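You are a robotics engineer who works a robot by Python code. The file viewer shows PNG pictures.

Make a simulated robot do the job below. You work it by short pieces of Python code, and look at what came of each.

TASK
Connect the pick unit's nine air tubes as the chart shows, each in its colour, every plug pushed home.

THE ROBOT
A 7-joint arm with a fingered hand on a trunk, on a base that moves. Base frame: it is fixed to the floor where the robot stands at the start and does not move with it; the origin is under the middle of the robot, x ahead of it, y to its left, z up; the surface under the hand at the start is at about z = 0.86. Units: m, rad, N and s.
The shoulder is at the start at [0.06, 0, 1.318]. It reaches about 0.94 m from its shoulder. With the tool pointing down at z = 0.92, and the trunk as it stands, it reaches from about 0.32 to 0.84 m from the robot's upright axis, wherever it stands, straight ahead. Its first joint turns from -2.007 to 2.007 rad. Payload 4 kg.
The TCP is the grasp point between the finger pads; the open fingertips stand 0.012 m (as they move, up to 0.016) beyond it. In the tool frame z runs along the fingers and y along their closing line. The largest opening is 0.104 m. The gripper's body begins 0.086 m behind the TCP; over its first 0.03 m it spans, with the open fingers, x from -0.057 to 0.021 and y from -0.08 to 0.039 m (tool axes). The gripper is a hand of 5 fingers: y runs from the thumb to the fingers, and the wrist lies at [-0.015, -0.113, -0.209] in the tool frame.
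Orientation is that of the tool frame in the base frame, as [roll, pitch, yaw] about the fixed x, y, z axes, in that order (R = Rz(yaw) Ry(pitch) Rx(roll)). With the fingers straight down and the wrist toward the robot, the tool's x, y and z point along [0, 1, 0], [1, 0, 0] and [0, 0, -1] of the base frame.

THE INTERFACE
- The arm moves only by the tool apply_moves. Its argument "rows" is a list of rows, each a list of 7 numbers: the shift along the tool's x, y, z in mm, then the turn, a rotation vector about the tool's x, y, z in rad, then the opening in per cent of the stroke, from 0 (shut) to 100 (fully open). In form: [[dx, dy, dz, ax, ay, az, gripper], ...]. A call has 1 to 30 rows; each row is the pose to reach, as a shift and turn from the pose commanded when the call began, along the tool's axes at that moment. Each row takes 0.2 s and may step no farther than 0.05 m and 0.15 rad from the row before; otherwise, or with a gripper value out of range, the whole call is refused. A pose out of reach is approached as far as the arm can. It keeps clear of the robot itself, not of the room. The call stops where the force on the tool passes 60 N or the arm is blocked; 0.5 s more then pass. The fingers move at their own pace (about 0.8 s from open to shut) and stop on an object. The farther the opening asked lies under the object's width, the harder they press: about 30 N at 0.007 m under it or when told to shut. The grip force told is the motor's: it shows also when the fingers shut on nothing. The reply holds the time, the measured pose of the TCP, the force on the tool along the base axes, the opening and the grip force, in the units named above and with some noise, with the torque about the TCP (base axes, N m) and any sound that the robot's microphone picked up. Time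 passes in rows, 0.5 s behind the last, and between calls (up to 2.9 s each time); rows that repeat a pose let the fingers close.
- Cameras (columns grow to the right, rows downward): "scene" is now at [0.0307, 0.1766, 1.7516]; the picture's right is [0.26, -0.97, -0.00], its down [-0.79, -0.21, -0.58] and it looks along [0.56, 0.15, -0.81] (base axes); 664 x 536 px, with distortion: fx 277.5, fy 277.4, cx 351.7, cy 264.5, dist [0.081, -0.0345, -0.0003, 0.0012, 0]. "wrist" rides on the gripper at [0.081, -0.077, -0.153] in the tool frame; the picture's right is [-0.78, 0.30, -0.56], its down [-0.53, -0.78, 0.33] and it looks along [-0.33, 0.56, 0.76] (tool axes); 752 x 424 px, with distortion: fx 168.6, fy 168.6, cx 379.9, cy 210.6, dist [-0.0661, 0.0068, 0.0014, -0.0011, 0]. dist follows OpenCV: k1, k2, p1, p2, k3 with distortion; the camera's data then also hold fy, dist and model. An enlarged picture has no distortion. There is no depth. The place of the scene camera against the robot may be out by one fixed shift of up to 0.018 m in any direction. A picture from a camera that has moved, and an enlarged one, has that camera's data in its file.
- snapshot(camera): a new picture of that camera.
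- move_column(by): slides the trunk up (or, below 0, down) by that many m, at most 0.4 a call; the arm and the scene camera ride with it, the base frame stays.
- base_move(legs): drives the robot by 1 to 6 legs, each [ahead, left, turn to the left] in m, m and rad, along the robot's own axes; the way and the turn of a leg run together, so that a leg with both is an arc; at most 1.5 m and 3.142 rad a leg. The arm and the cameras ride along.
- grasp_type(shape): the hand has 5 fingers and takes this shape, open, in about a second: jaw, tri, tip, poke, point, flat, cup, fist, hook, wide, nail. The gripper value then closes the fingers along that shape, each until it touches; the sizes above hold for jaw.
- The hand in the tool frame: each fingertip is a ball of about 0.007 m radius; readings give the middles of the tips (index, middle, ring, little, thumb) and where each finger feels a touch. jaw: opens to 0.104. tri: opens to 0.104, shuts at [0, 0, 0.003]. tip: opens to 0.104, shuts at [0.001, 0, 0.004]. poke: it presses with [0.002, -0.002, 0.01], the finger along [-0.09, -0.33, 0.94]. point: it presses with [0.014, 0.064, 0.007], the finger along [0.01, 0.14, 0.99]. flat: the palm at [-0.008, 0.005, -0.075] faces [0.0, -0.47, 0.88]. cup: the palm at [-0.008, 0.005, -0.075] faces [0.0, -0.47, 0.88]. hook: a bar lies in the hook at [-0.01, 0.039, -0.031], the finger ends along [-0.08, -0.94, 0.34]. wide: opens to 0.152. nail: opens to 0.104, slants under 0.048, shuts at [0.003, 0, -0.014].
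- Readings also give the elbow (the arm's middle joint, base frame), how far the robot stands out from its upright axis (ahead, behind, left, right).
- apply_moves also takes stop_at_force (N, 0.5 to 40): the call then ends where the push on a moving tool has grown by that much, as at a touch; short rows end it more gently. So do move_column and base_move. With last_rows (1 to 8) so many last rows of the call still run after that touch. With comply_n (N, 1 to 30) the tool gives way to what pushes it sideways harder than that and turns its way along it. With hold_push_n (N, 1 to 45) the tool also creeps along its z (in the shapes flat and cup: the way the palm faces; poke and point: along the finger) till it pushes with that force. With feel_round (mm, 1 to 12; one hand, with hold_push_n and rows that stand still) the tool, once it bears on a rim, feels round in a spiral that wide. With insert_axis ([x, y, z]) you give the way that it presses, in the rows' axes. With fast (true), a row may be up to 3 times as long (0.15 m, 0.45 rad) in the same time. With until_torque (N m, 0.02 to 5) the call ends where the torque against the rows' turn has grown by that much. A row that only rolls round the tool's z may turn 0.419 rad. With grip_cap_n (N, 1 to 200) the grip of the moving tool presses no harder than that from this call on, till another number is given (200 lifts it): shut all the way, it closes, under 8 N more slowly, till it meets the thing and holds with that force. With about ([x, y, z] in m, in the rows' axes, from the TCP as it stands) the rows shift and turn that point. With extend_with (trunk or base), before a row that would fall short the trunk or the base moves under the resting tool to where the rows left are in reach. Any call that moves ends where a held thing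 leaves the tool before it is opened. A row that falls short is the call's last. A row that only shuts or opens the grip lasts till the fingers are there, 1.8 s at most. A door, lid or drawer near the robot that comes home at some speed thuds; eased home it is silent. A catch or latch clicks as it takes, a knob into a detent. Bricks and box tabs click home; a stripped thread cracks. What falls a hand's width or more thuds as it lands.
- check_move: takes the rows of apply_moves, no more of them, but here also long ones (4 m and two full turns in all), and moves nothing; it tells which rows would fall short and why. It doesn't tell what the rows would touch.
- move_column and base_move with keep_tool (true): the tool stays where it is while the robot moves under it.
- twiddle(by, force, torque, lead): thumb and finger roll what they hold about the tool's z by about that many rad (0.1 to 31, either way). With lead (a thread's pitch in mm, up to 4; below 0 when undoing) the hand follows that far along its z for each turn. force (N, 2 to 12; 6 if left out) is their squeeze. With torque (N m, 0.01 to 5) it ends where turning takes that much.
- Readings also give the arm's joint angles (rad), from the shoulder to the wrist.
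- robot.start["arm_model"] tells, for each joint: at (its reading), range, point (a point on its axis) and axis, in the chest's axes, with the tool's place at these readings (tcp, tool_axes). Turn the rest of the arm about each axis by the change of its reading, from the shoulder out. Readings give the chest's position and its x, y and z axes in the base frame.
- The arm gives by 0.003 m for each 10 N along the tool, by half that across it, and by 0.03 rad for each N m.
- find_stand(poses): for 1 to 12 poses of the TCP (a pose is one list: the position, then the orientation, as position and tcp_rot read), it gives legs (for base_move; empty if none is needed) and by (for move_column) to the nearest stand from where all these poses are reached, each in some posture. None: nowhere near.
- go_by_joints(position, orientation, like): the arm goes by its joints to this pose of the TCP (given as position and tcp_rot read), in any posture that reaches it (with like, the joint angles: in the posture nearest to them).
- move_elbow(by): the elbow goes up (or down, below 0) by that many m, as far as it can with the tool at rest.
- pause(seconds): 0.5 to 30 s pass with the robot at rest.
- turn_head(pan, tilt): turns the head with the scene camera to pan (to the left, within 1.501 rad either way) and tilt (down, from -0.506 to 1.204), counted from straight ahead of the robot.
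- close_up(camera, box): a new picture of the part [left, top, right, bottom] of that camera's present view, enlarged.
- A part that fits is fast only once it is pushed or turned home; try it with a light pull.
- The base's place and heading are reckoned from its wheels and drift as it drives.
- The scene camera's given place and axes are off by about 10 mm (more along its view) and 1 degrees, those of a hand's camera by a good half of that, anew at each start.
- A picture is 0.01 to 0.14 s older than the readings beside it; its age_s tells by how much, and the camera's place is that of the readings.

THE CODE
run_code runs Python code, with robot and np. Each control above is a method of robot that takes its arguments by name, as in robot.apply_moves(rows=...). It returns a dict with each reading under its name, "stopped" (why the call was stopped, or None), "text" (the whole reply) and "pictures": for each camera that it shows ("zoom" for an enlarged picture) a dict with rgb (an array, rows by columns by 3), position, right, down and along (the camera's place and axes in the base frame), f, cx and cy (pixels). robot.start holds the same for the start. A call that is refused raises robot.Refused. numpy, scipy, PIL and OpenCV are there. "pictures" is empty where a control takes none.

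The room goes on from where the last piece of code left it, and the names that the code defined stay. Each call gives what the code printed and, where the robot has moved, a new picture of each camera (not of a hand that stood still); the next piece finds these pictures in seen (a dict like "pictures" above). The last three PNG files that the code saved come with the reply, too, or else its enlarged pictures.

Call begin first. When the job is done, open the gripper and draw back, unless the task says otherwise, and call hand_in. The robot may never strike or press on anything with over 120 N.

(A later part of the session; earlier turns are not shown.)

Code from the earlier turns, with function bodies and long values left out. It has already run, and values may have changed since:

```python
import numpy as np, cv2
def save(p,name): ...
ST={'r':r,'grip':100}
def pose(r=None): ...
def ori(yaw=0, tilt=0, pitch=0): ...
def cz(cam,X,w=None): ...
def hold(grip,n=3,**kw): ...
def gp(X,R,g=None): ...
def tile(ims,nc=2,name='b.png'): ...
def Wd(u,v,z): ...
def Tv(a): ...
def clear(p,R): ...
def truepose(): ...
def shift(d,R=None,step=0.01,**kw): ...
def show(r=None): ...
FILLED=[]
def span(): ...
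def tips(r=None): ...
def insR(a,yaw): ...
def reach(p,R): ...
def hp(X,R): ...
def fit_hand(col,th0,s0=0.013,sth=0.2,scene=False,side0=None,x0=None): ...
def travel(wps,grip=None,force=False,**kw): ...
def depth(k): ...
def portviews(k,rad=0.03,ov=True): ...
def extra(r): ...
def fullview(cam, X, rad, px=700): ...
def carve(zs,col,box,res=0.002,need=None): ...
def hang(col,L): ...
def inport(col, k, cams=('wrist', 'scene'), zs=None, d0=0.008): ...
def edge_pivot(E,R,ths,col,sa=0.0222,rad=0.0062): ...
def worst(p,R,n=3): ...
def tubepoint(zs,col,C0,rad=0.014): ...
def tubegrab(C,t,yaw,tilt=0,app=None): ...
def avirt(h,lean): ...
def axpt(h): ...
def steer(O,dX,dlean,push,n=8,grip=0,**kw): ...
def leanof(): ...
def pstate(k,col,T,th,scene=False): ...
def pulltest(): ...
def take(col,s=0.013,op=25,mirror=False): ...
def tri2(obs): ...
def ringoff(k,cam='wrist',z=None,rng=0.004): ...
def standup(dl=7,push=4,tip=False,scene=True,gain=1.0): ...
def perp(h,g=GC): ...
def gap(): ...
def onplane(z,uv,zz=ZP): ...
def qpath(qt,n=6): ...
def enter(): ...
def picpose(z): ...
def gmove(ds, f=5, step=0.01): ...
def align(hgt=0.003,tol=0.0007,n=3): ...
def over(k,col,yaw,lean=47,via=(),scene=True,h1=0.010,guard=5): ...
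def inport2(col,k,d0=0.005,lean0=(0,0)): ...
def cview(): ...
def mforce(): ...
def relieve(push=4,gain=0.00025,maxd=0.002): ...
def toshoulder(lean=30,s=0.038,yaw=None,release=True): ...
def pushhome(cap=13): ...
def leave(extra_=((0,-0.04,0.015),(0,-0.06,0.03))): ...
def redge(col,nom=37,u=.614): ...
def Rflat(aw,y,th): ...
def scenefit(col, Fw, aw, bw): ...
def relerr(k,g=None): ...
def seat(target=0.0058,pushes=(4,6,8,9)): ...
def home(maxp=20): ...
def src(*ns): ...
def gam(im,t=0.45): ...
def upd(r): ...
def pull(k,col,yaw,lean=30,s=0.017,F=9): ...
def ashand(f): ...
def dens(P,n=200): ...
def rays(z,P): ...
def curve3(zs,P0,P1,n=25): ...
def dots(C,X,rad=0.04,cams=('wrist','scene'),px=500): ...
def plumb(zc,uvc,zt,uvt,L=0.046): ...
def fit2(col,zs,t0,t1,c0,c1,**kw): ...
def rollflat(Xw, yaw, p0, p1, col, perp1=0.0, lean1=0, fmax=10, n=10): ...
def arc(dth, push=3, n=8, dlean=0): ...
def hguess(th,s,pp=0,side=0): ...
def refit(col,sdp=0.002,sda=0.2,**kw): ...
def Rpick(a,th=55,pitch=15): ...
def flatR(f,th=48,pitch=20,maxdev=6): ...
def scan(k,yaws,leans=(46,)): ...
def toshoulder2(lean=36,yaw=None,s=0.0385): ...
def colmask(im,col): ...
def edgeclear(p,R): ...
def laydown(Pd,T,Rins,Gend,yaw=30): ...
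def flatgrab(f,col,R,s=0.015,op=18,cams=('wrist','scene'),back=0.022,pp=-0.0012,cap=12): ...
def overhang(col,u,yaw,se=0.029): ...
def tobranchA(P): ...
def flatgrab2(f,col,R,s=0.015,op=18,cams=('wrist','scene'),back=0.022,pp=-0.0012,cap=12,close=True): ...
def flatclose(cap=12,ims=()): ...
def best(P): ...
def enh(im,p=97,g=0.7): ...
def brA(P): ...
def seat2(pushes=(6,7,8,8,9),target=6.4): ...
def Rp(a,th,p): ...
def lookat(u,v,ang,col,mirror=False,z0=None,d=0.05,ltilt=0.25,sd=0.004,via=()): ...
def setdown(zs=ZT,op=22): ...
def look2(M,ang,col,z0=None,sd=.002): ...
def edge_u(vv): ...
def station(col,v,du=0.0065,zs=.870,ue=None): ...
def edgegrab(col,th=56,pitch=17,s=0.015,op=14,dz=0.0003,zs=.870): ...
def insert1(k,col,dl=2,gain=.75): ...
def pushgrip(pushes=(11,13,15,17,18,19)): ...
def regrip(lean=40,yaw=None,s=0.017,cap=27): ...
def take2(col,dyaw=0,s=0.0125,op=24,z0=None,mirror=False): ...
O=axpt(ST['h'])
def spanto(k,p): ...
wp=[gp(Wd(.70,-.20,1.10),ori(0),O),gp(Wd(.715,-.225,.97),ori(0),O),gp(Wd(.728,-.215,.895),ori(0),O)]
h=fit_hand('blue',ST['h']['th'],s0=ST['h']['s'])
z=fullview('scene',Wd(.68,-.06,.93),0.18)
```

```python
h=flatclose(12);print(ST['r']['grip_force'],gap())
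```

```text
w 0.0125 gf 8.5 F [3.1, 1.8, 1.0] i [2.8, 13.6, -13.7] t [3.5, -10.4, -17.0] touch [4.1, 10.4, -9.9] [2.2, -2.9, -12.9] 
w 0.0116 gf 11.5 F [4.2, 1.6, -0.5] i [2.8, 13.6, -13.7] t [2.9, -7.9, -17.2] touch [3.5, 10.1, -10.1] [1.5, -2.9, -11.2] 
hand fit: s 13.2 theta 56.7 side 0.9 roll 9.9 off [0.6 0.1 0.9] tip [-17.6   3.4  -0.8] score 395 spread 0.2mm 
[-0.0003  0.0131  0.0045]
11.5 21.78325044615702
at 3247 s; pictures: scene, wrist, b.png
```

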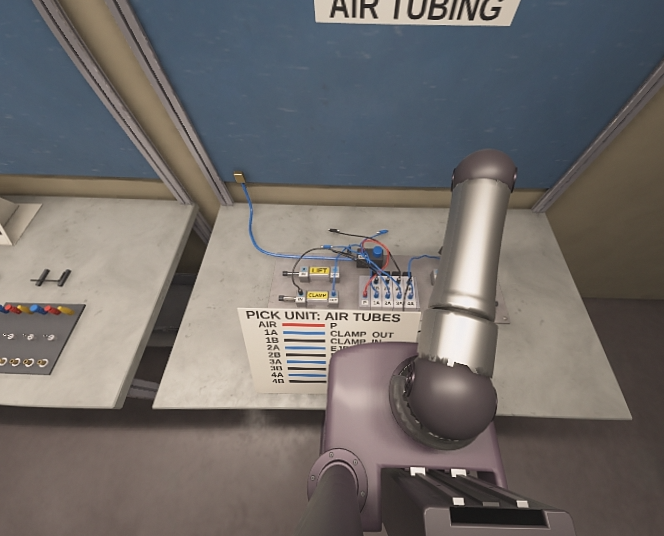

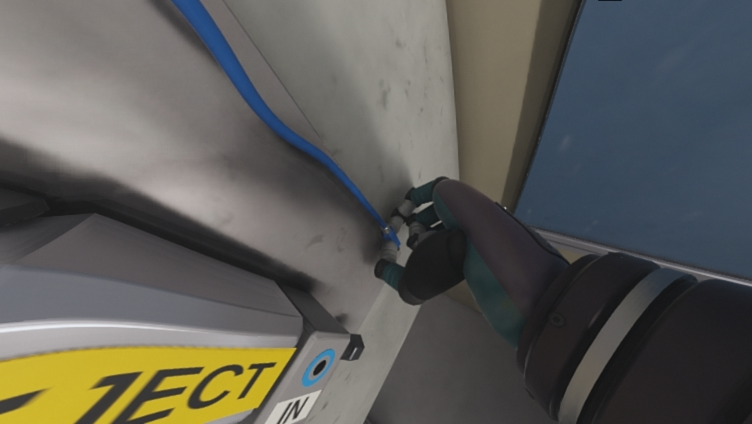

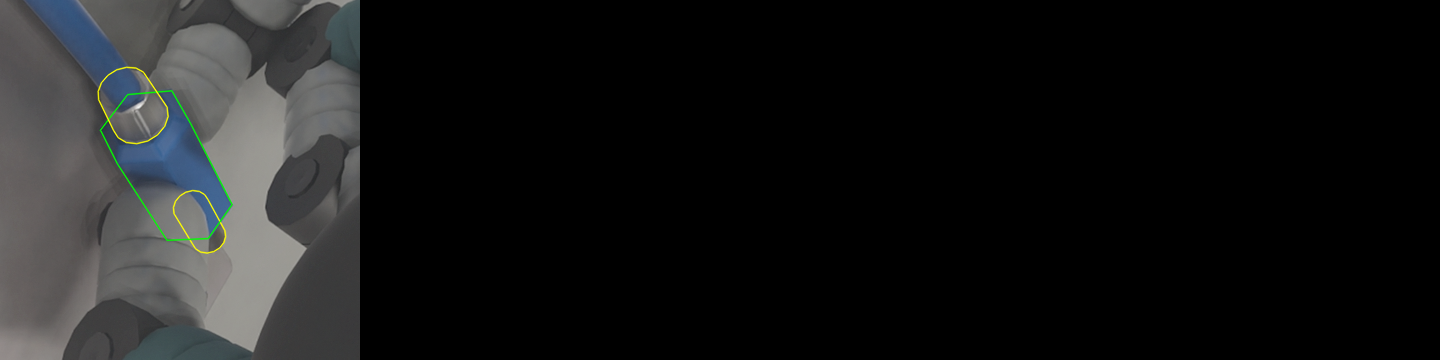

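```python
shift(np.array([0,0,0.006]),step=0.002,stop_at_force=4);tips()
hold(0,3,grip_cap_n=16);tips()
shift(np.array([0,0,0.02]),step=0.005,stop_at_force=4);tips()
h=fit_hand('blue',ST['h']['th'],s0=ST['h']['s'],scene=False);ST['h']=h;print(np.round(perp(h),4))
scan('GI',(0,15,28,40,60,90))
im=fullview('wrist') if False else None
tile([h['im']],4)
```

```text
w 0.011 gf 11.8 F [0.5, -0.3, 0.3] i [2.1, 12.4, -13.7] t [3.4, -9.6, -15.7] touch [-0.1, 7.4, -9.6] [1.7, -4.2, -11.2] 
w 0.0109 gf 15.8 F [-0.2, 0.0, -0.5] i [2.1, 12.4, -13.7] t [3.4, -9.6, -15.7] touch [-0.1, 8.3, -9.9] [0.9, -3.9, -10.7] 
w 0.0109 gf 16.0 F [-0.5, -0.5, -0.8] i [2.1, 12.4, -13.7] t [3.4, -9.6, -15.7] touch [-0.7, 7.8, -10.2] [1.0, -4.1, -11.5] 
hand fit: s 13.1 theta 57.2 side 0.6 roll 7.2 off [0.4 0.2 0.5] tip [-18.    1.9  -0.5] score 414 spread 0.3mm 
[-0.0001  0.0136  0.0031]
0 46 ins 0.009 0.086 0.237 | shoulder 0.027 0.092 0.202
15 46 ins 0.009 0.082 0.259 | shoulder 0.027 0.087 0.223
28 46 ins 0.009 0.075 0.276 | shoulder 0.027 0.079 0.241
40 46 ins 0.006 0.068 0.285 | shoulder 0.026 0.072 0.256
60 46 ins -0.002 0.06 0.275 | shoulder 0.026 0.061 0.268
90 46 ins 0.0 0.041 0.254 | shoulder 0.026 0.044 0.244
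at 3251 s; pictures: scene, wrist, b.png
```

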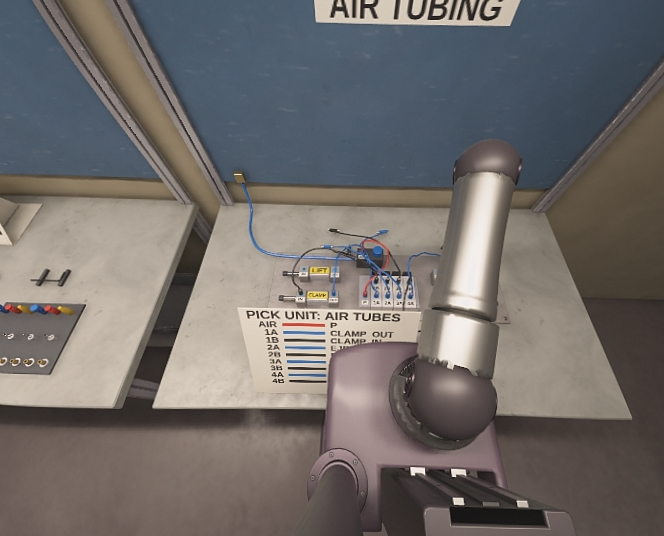

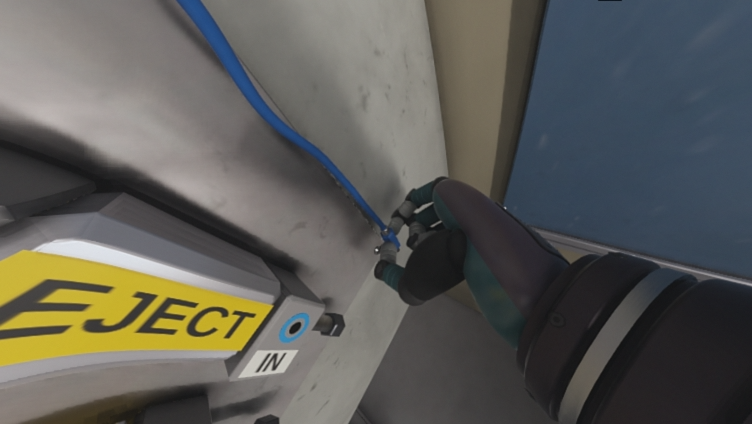

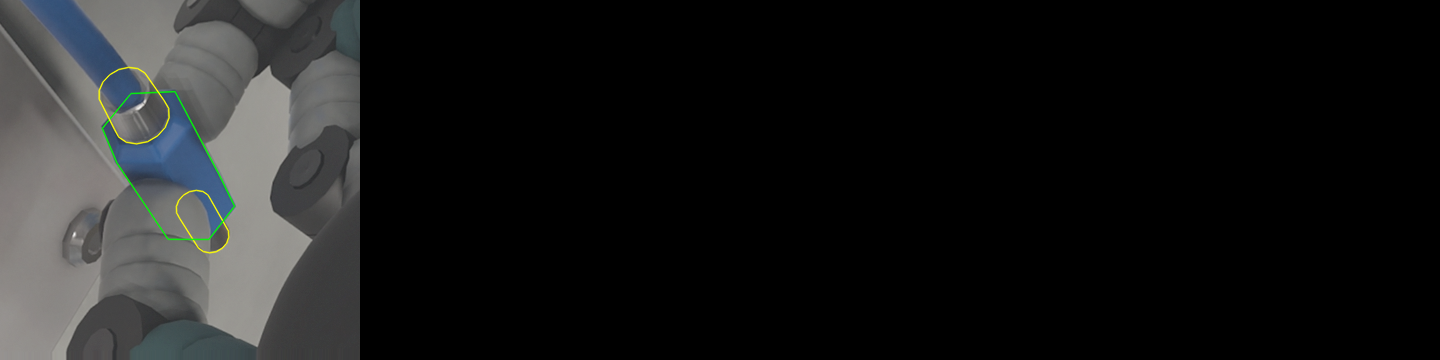

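```python
h=ST['h'];Rin=insR(avirt(h,min(h['th'],np.radians(47))),np.radians(28))
R0=pose()[1]
P1=hp(Wd(.715,-.25,.96),R0);P2=hp(Wd(.64,-.26,1.0),Rin)
print(spanto('A4',P1),spanto('A4',P2),clear(*P2))
travel([P1,P2],step=0.012,stop_at_force=3);show();tips()
h=fit_hand('blue',ST['h']['th'],s0=ST['h']['s'],scene=False);ST['h']=h
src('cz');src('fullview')
```

```text
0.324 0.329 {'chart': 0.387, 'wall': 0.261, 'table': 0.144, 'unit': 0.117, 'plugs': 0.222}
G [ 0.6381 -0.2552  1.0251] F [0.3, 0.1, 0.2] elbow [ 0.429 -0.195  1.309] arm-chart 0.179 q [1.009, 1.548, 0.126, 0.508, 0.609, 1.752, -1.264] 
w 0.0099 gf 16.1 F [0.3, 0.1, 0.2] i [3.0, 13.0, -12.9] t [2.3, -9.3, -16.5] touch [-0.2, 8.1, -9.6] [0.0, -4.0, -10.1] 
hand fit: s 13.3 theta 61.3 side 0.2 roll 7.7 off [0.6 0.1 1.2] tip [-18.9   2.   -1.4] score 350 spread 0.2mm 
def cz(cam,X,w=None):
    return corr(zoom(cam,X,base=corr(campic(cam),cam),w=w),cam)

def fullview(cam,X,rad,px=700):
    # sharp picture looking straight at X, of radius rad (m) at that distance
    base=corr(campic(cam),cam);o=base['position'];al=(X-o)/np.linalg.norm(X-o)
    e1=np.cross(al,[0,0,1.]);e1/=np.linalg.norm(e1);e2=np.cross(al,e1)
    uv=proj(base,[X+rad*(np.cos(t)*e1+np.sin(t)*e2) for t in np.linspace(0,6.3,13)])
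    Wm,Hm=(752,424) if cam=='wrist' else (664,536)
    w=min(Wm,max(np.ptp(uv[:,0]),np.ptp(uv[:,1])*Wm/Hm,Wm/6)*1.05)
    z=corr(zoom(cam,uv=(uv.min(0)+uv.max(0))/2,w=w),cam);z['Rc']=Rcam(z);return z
at 3260 s; pictures: scene, wrist, 6452_zoom.png
```

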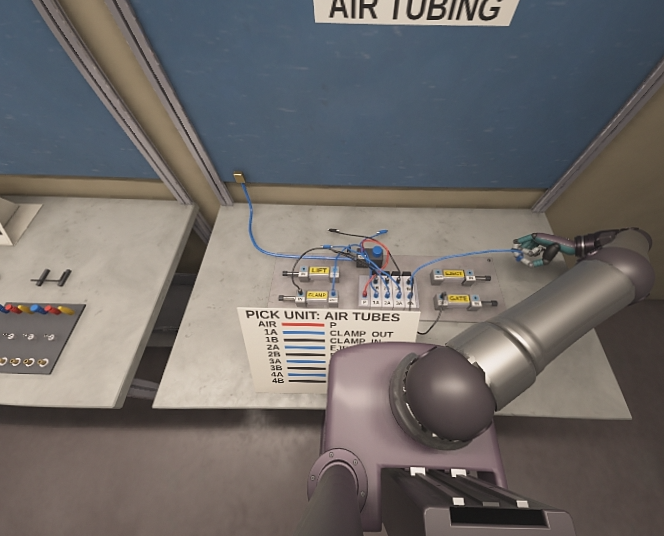

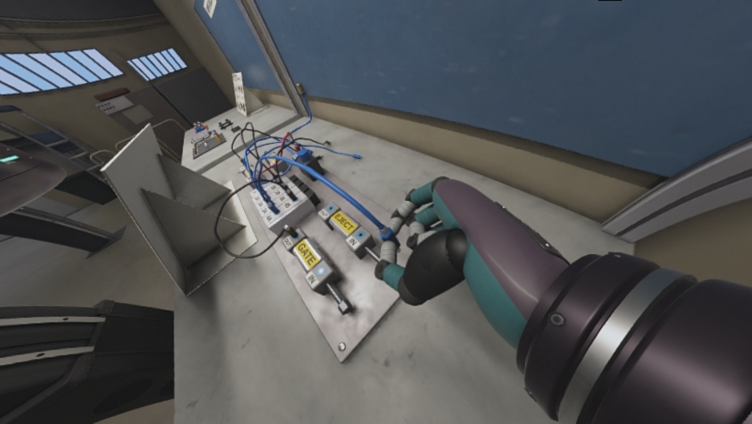

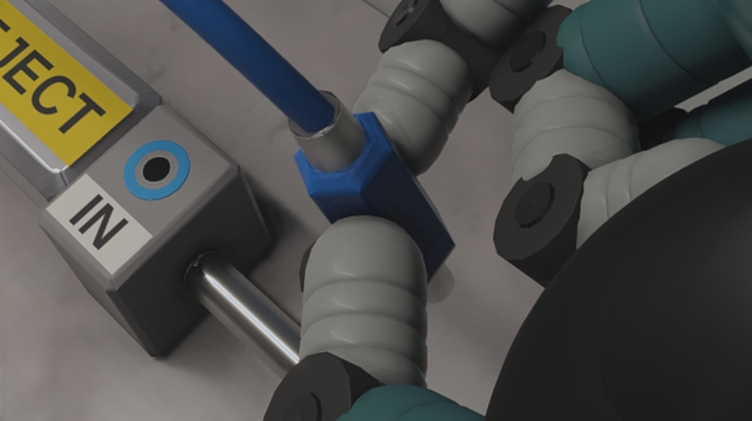

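```python
h=ST['h'];Rin=insR(avirt(h,min(h['th'],np.radians(47))),np.radians(28))
P3=hp(Wd(.56,-.28,0.99),Rin);P4=hp(Wd(.47,-.27,0.97),Rin)
print(spanto('A4',P3),spanto('A4',P4),clear(*P4),reach(*P4))
travel([P3,P4],step=0.012,stop_at_force=3);show();tips()
z=cz('scene',Wd(.57,-.03,.95),w=200);z2=cz('wrist',Wd(.57,0.0,.96),w=250)
save(z['rgb'],'a.png');save(z2['rgb'],'b.png')
```

```text
0.335 0.334 {'chart': 0.333, 'wall': 0.432, 'table': 0.114, 'unit': 0.098, 'plugs': 0.201} 0.6193588363926199
G [ 0.4662 -0.2653  0.9936] F [0.3, 0.8, -0.1] elbow [ 0.35  -0.224  1.363] arm-chart 0.205 q [1.248, 1.389, 0.033, 0.97, 0.504, 1.641, -1.625] 
w 0.0097 gf 15.8 F [0.3, 0.8, -0.1] i [3.0, 13.0, -12.9] t [2.3, -9.3, -16.5] touch [0.5, 8.7, -11.2] [-0.6, -3.9, -10.1]
at 3271 s; pictures: scene, wrist, a.png, b.png
```

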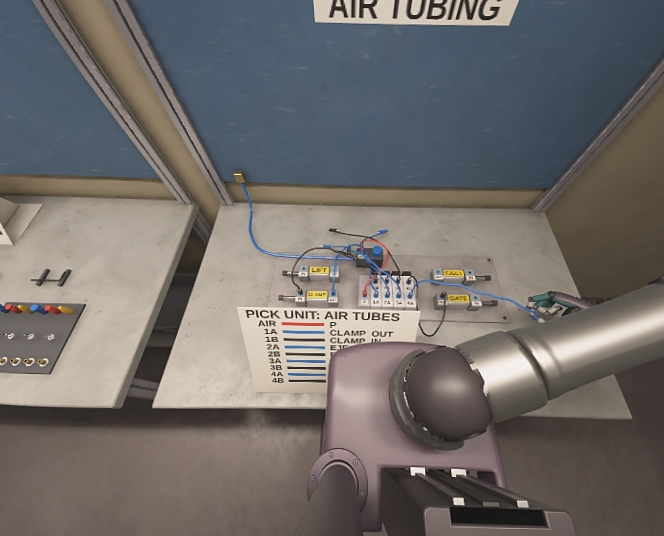

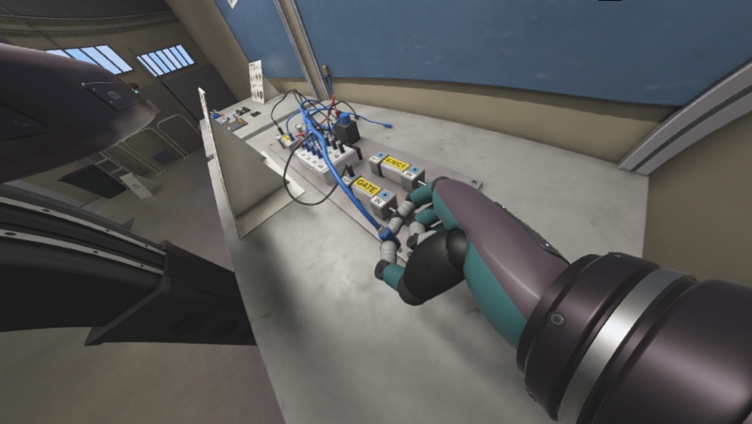

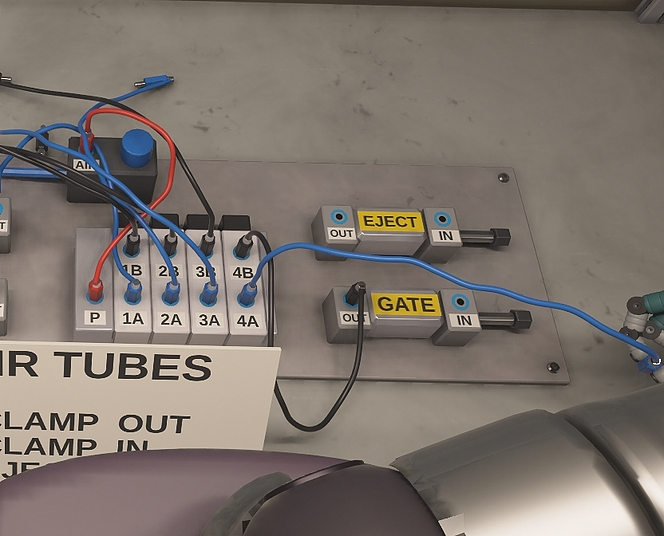

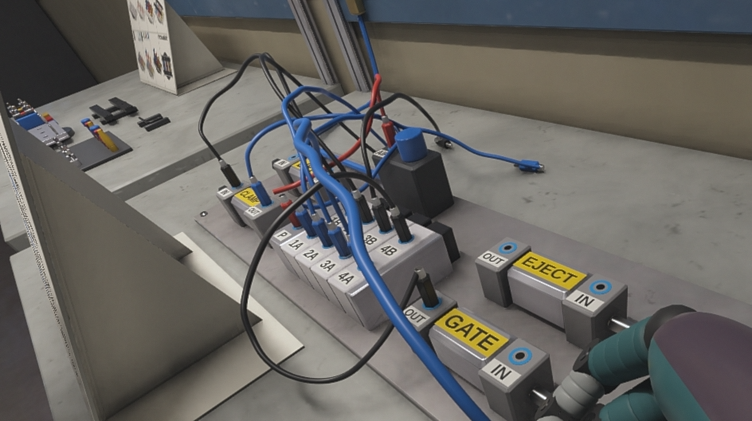

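```python
h=fit_hand('blue',ST['h']['th'],s0=ST['h']['s'],scene=False);ST['h']=h
over('GI','blue',28,47,via=[(Wd(.45,-.2,.96),None),(Wd(.47,-.15,.955),None),(Wd(.53,-.153,.94),None)],h1=.010,guard=3.5)
```

```text
hand fit: s 12.6 theta 69.4 side -0.7 roll 7.2 off [ 0.6 -0.1  1.7] tip [-19.7   1.5  -4.4] score 422 spread 0.1mm 
hand fit: s 11.9 theta 68.0 side 0.1 roll 6.0 off [ 0.4 -0.6  1.1] tip [-19.1   1.3  -4.6] score 634 spread 0.4mm [-0.3  0.8]
ring GI wrist off mm -0.1 0.5 score 51.3
hand fit: s 12.2 theta 68.1 side 0.1 roll 5.1 off [ 0.5 -0.5  1.3] tip [-19.2   1.4  -4.4] score 594 spread 0.3mm [ 0.1 -0.9]
ring GI wrist off mm 2.1 -1.3 score 46.4
ring GI scene off mm 1.0 -1.2 score 41.3
  scene [0.  0.7 3.5] 119  wrist [-0.7  0.9  4.5]
tip-ring [-0.5  0.8  4.5]
G [ 0.5499 -0.1473  0.9427] F [-0.2, -0.8, -0.3] elbow [ 0.405 -0.203  1.364] arm-chart 0.198 q [1.08, 1.396, 0.124, 1.218, 0.59, 1.325, -1.604] 
{'chart': 0.277, 'wall': 0.347, 'table': 0.061, 'unit': 0.02, 'plugs': 0.073}
at 3284 s; pictures: scene, wrist, b.png
```

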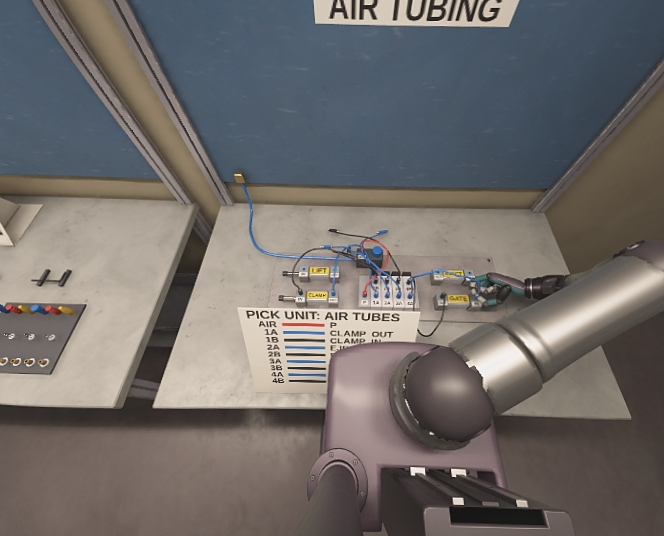

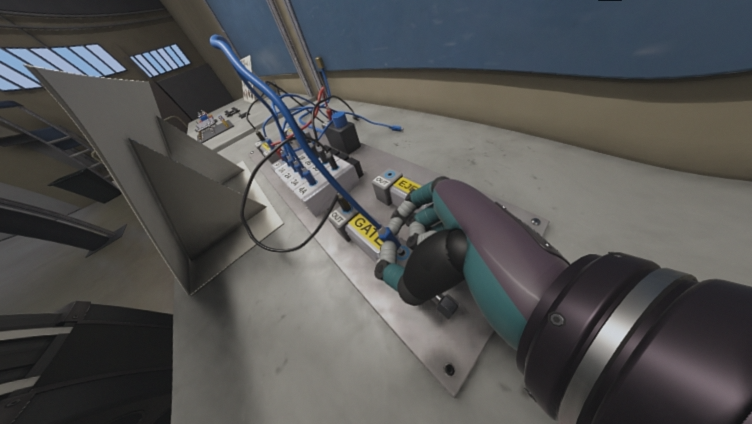

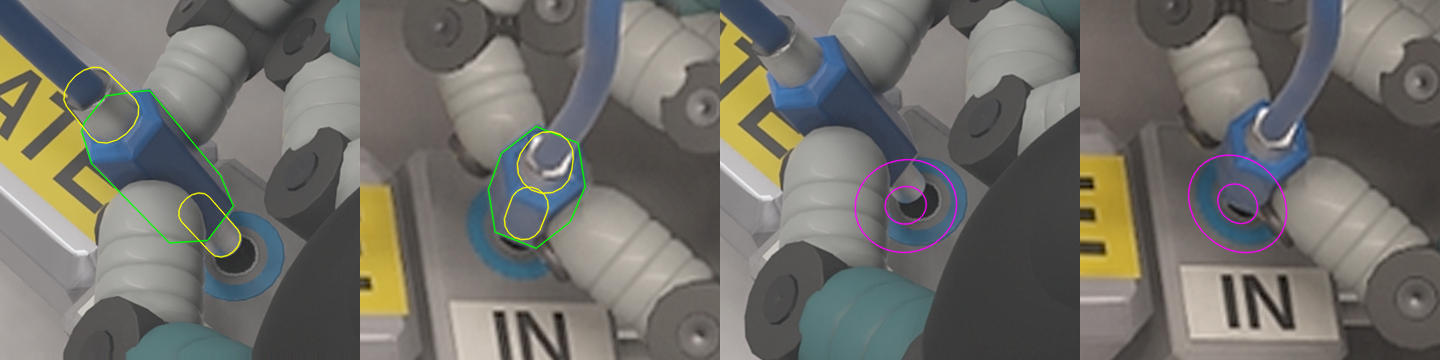

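```python
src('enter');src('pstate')
insert1('GI','blue')
```

```text
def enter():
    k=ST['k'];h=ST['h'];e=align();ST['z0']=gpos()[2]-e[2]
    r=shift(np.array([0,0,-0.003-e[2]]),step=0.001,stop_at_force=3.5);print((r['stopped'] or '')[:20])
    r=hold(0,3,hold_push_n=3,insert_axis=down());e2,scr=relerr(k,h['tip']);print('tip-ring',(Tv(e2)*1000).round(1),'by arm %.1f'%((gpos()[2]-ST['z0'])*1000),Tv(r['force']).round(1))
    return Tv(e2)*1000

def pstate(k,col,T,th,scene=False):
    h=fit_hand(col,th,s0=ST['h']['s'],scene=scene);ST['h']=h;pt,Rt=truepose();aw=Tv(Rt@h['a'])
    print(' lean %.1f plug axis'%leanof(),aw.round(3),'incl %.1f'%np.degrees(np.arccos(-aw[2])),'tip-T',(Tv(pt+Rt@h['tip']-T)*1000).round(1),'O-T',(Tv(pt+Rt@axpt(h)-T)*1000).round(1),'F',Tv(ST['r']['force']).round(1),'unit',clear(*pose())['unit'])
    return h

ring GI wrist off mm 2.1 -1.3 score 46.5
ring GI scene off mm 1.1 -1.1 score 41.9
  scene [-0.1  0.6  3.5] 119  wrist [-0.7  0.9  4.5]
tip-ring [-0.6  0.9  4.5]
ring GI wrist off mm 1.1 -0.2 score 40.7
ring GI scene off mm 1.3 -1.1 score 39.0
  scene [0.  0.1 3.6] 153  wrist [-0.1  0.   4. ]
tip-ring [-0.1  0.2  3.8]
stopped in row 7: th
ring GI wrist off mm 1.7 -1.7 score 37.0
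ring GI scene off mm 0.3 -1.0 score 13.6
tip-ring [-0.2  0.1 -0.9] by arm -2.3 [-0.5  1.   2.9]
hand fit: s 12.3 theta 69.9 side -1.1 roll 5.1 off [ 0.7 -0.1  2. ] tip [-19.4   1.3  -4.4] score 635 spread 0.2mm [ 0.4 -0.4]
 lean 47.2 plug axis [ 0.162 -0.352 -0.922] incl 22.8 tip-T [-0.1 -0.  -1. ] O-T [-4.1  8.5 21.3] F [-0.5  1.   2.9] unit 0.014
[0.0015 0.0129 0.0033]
at 3287 s; pictures: scene, wrist, a.png
```

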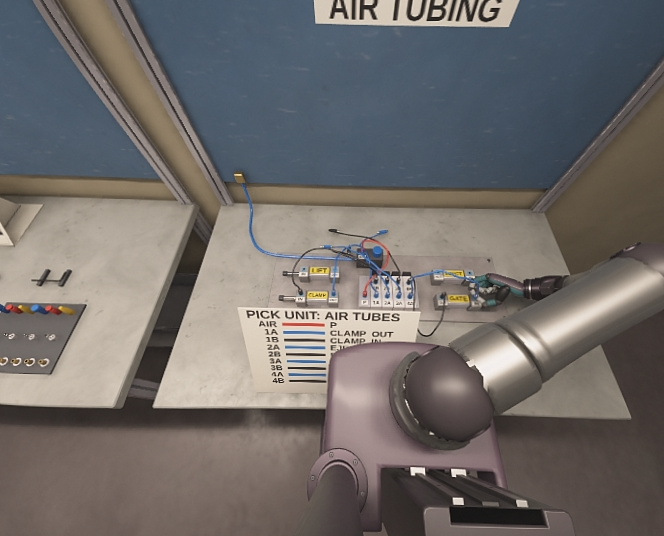

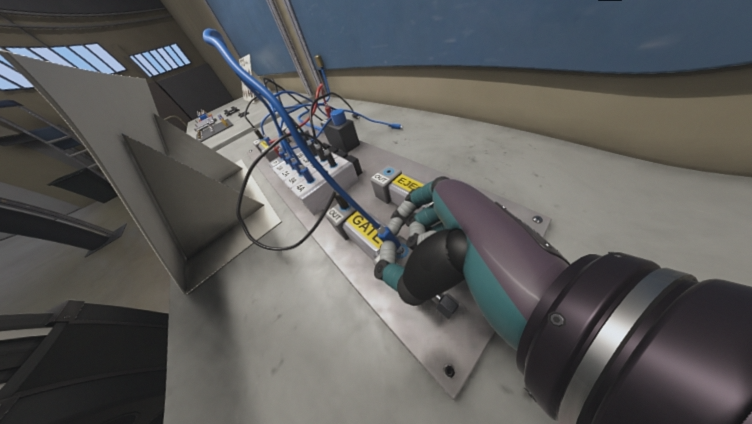

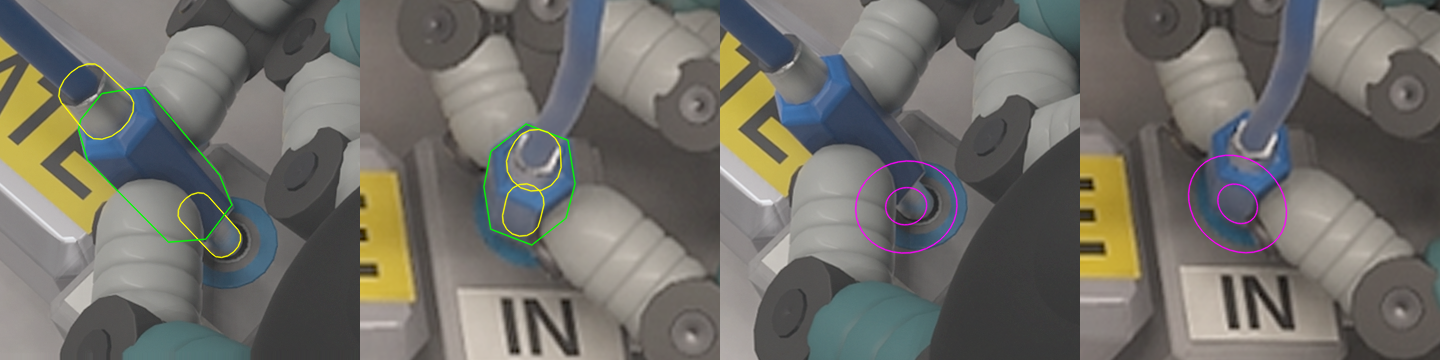

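```python
h=standup(dl=1,push=3.5,gain=.6,tip=True);print(np.round(perp(h),4),gap());tile(h['ims']+portviews('GI'),4)
```

```text
steer [ 2.4 -5.1  0. ]
None []
hand fit: s 12.0 theta 57.7 side -1.3 roll 7.0 off [ 0.6 -0.2  0.9] tip [-16.3   0.8  -0.6] score 687 spread 0.4mm [0.4 0.4]
 lean 46.1 plug axis [ 0.07  -0.19  -0.979] incl 11.7 tip-T [-1.1  0.2 -1.7] O-T [-2.8  4.8 21.7] F [0.1 2.5 3.6] unit 0.013
[0.001  0.012  0.0028] 23.08441032385276
at 3289 s; pictures: scene, wrist, b.png
```

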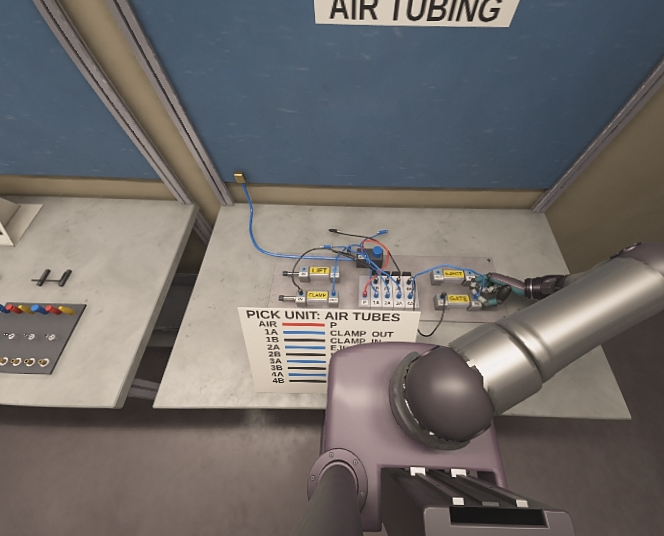

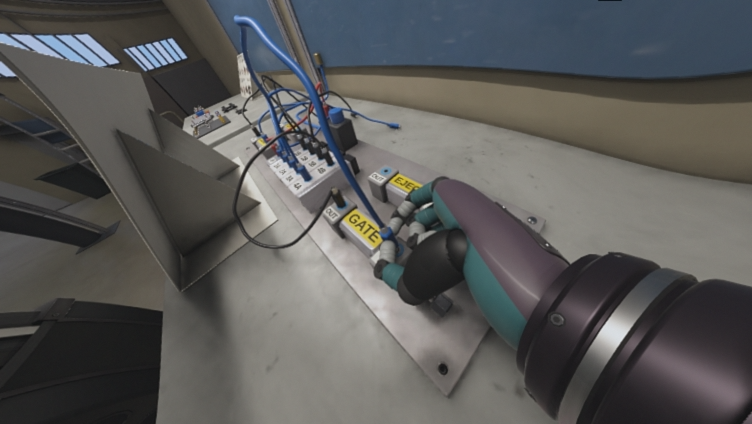

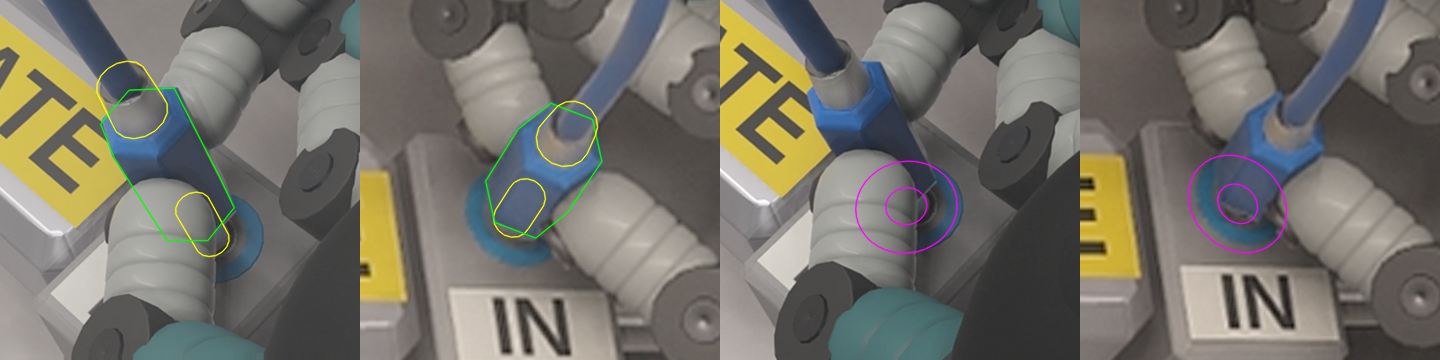

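```python
h=standup(dl=2,push=4.5,gain=.7,tip=True);print(np.round(perp(h),4),gap());tile(h['ims']+portviews('GI'),4,'a.png')
pt,Rt=truepose();aw=Tv(Rt@h['a']);inc=np.degrees(np.arccos(-aw[2]))
if inc<7: print(seat2())
```

```text
steer [ 1.2 -3.2  0. ]
None []
hand fit: s 11.9 theta 46.8 side -0.9 roll 3.3 off [ 0.6 -0.1  0.6] tip [-13.3   1.2   2.7] score 713 spread 0.2mm [-0.5  0.5]
 lean 44.5 plug axis [ 0.002 -0.046 -0.999] incl 2.6 tip-T [-1.7  1.8 -2.4] O-T [-1.8  2.9 21.5] F [0.5 2.5 3.7] unit 0.014
[0.0009 0.0119 0.0031] 22.794736234490625
6 [0.  1.8 4.3] gap 23.3 [-0.3  0.3 -4.9]
7 [-1.2  0.9  5.9] gap 22.8 [-1.4  0.1 -5.1]
8 [-0.6  1.   7.2] gap 22.8 [-1.5  0.1 -5.5]
8 [-0.7  0.6  7.6] gap 22.8 [-1.5  0.1 -5.5]
9 [-0.8  0.4  7.6] gap 22.8 [-0.8  0.2 -7.5]
hand fit: s 10.3 theta 44.2 side 0.3 roll 6.4 off [ 0.7 -0.1  0.7] tip [-12.2   1.7   2.3] score 738 spread 0.1mm [-0.6  0.1]
 lean 44.3 plug axis [-0.002  0.001 -1.   ] incl 0.1 tip-T [-0.7  1.  -6.9] O-T [-0.6  1.  15.4] F [-0.4  0.   5.6] unit 0.008
[0.0003 0.0108 0.0031]
-6.898945770471232
at 3299 s; pictures: scene, wrist, a.png, b.png
```

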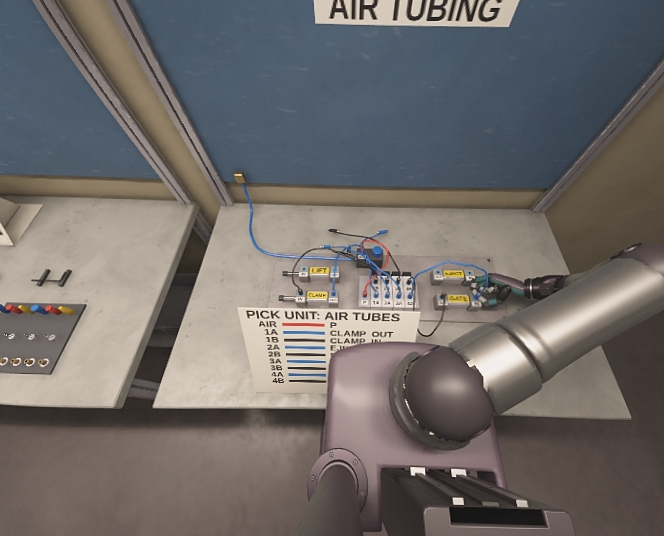

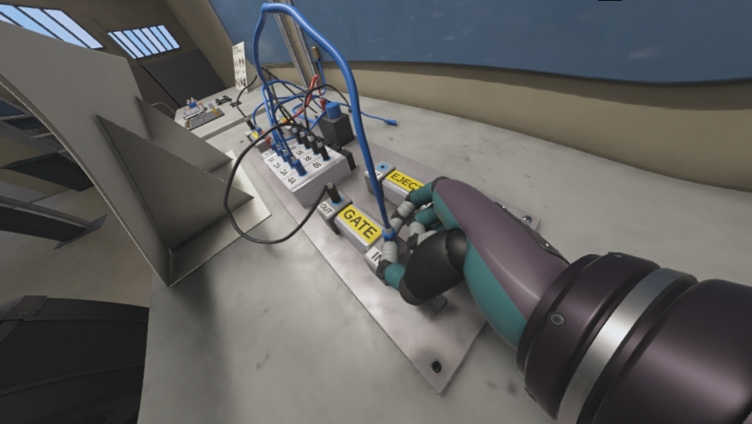

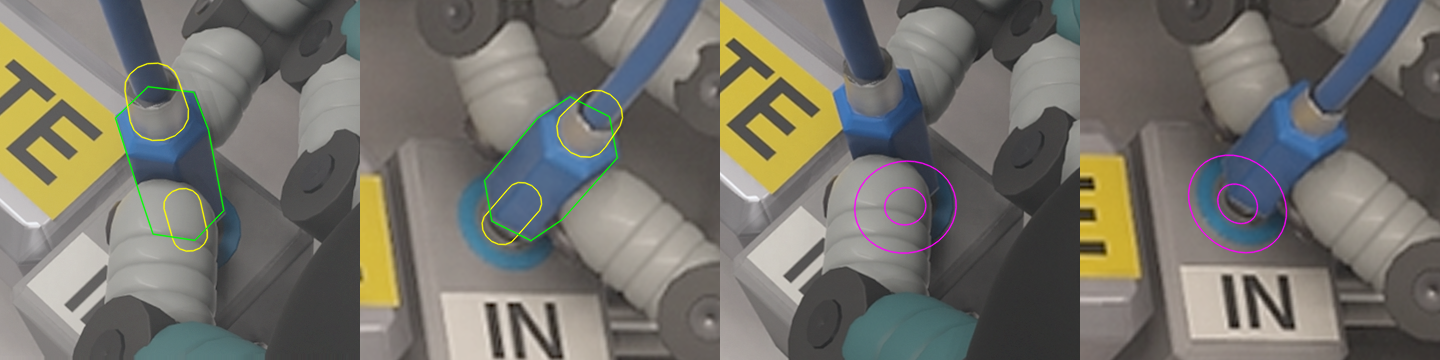

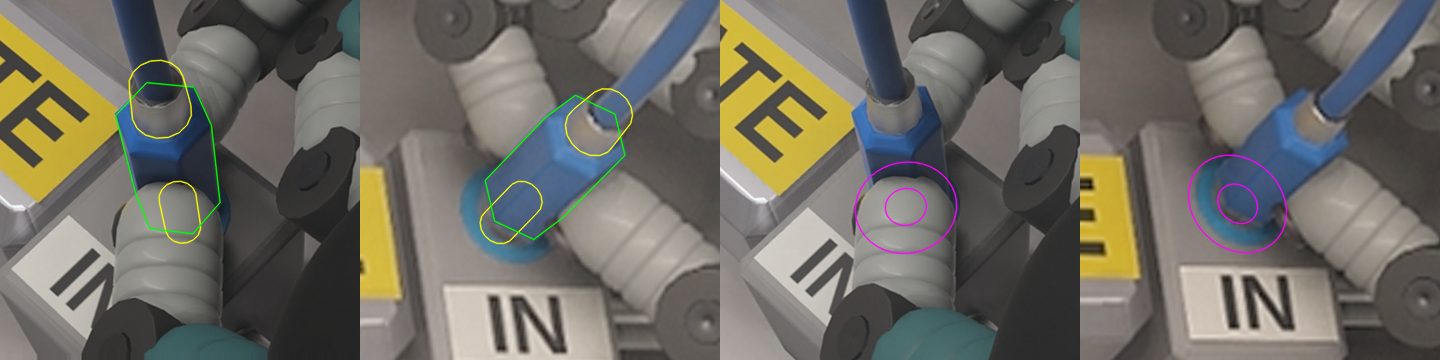

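```python
regrip()
```

```text
GI depth 5.9 mm, top leans u -0.2 v 1.4 deg, roll -3, off [ 1.  -0.6] score 742
{'chart': 0.264, 'wall': 0.342, 'table': 0.057, 'unit': 0.008, 'plugs': 0.079}
GI depth 5.9 mm, top leans u 0.5 v 1.3 deg, roll -3, off [ 0.4 -0.8] score 625
corr [ 0.1 -0.   0. ]
w 0.0063 gf 8.4 F [1.1, 0.8, -0.3] i [3.1, 10.1, -13.4] t [3.1, -12.9, -14.5] touch [0.8, 5.7, -10.2] [2.4, -6.9, -12.3] 
w 0.0056 gf 16.4 F [-0.8, 1.0, 2.9] i [2.8, 9.6, -12.9] t [1.7, -12.6, -15.1] touch [0.0, 4.2, -8.7] [-0.4, -8.6, -11.2] 
w 0.0057 gf 27.7 F [0.1, 2.0, 3.5] i [3.3, 9.5, -13.3] t [1.7, -12.6, -15.1] touch [-0.1, 3.5, -8.2] [-0.8, -7.7, -10.7] 
hand fit: s 16.7 theta 40.3 side -0.8 roll 3.9 off [ 0.1 -0.3  0. ] tip [-16.   -2.3   7.8] score 619 spread 0.5mm [-0.3  0.5]
[-0.0006  0.0175 -0.0004]
at 3308 s; pictures: scene, wrist, a.png
```

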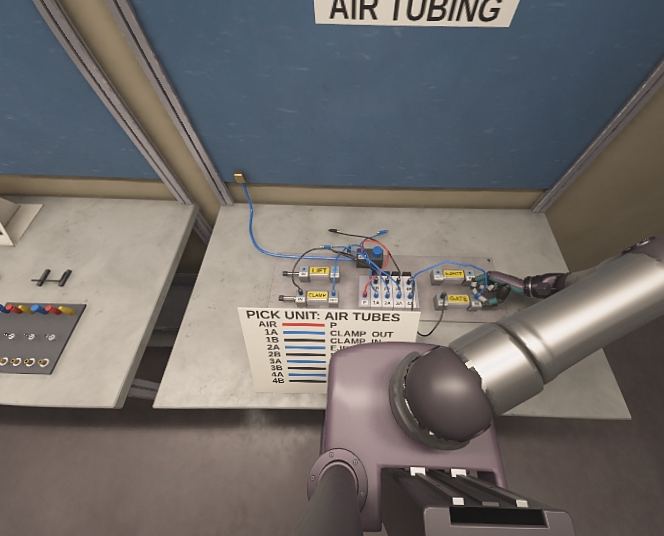

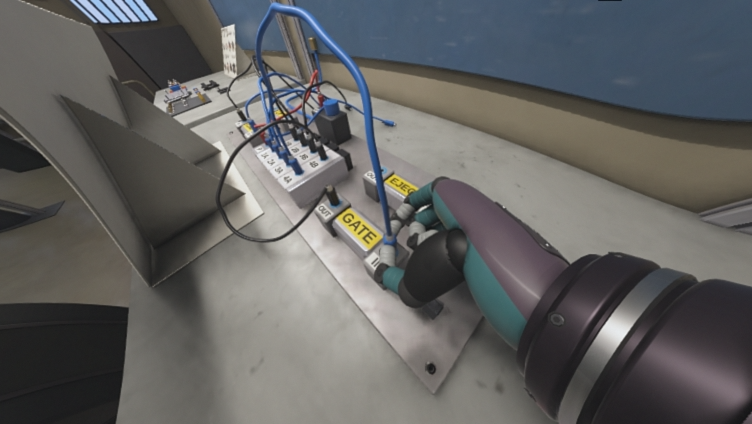

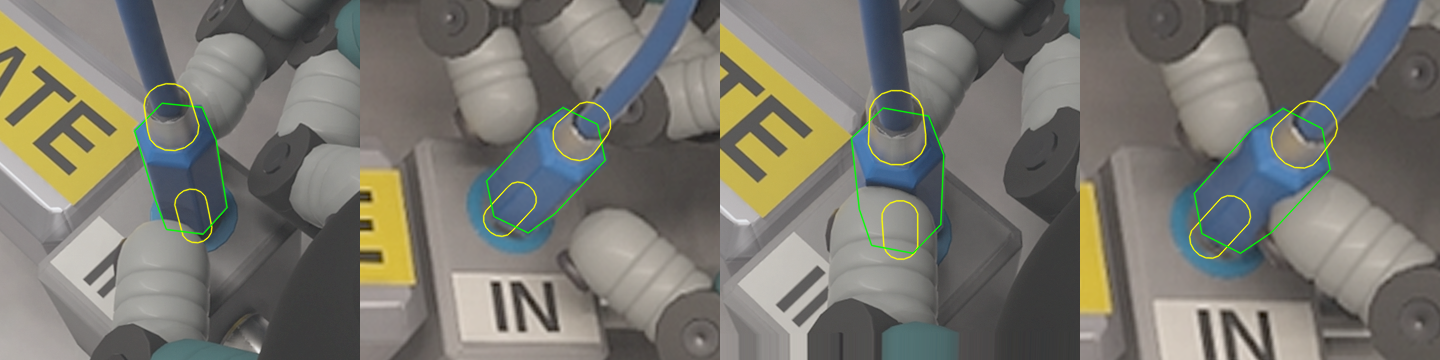

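```python
ok=pushgrip((8,12,15,18,20,21));print(ok)
```

```text
8 [] [1.6 1.5 6.3] gap 21.9 w 5.7 gf 26.7 [-0.3  1.1 -6.8]
12 [] [1.9 1.9 9.2] gap 21.9 w 5.7 gf 27.2 [ 0.5  1.2 -7.1]
15 [] [ 1.5  1.  11.6] gap 23.3 w 5.8 gf 27.0 [ 0.8 -0.2 -7.9]
18 [] [ 2.1  0.4 11.2] gap 22.5 w 6.3 gf 26.6 [  1.    0.3 -11. ]
  !! 3311.8 heard: snap
20 ['heard: snap'] [-0.3 -0.4 17.5] gap 21.7 w 6.2 gf 27.6 [  2.4   0.3 -14.1]
hand fit: s 15.5 theta 40.5 side -2.5 roll -6.2 off [-0.  -0.1 -0. ] tip [-13.3  -3.5   5.9] score 613 spread 0.1mm [-0.4 -1.1]
 lean 39.7 plug axis [-0.026 -0.031 -0.999] incl 2.3 tip-T [  1.    0.5 -11. ] O-T [ 1.7  1.4 16.5] F [-0.3 -0.4 17.5] unit 0.008
[ 0.0003  0.0143 -0.0008]
True
at 3312 s; pictures: scene, wrist, b.png
```

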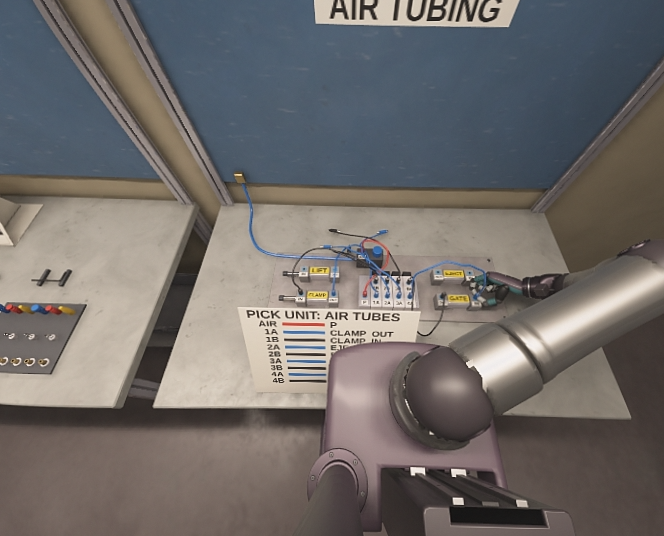

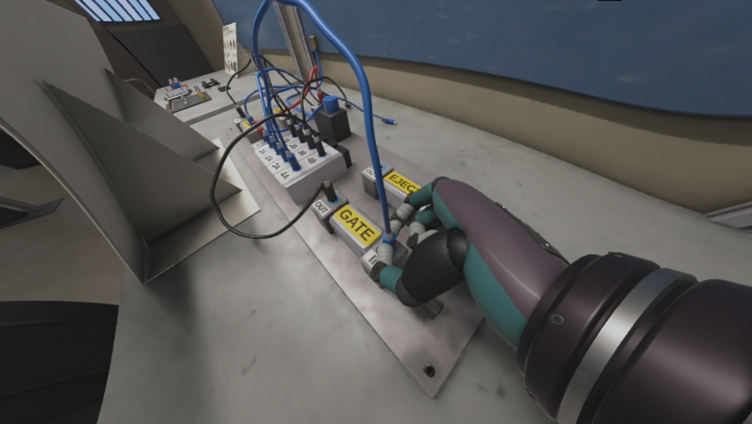

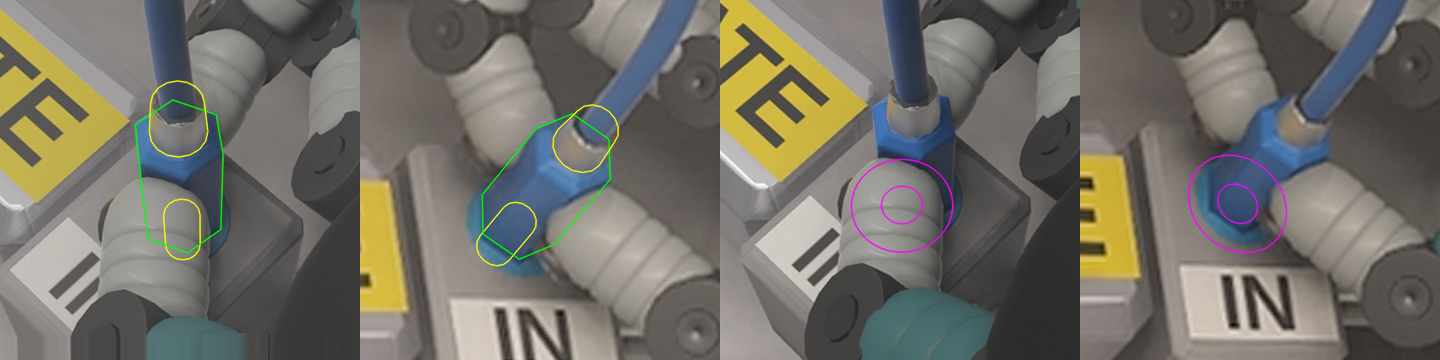

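```python
leave(extra_=((.02,-.04,.01),(.01,-.05,.04),(0.03,-.03,.08)))
print(FILLED)
z=cz('scene',Wd(.70,.2,.9),w=170);save(z['rgb'],'a.png')
z2=cz('wrist',Wd(.6,0.0,.96),w=300);save(z2['rgb'],'b.png')
```

```text
G [ 0.6258 -0.2896  1.0619] F [1.1, -0.6, -0.2] elbow [ 0.412 -0.202  1.339] arm-chart 0.192 q [1.061, 1.464, 0.154, 0.527, 0.555, 1.737, -1.328] 
['AIR', 'P', 'CO', 'A1', 'CI', 'B1', 'A2', 'B2', 'A3', 'B3', 'A4', 'B4', 'GO', 'GI']
at 3326 s; pictures: scene, wrist, a.png, b.png
```

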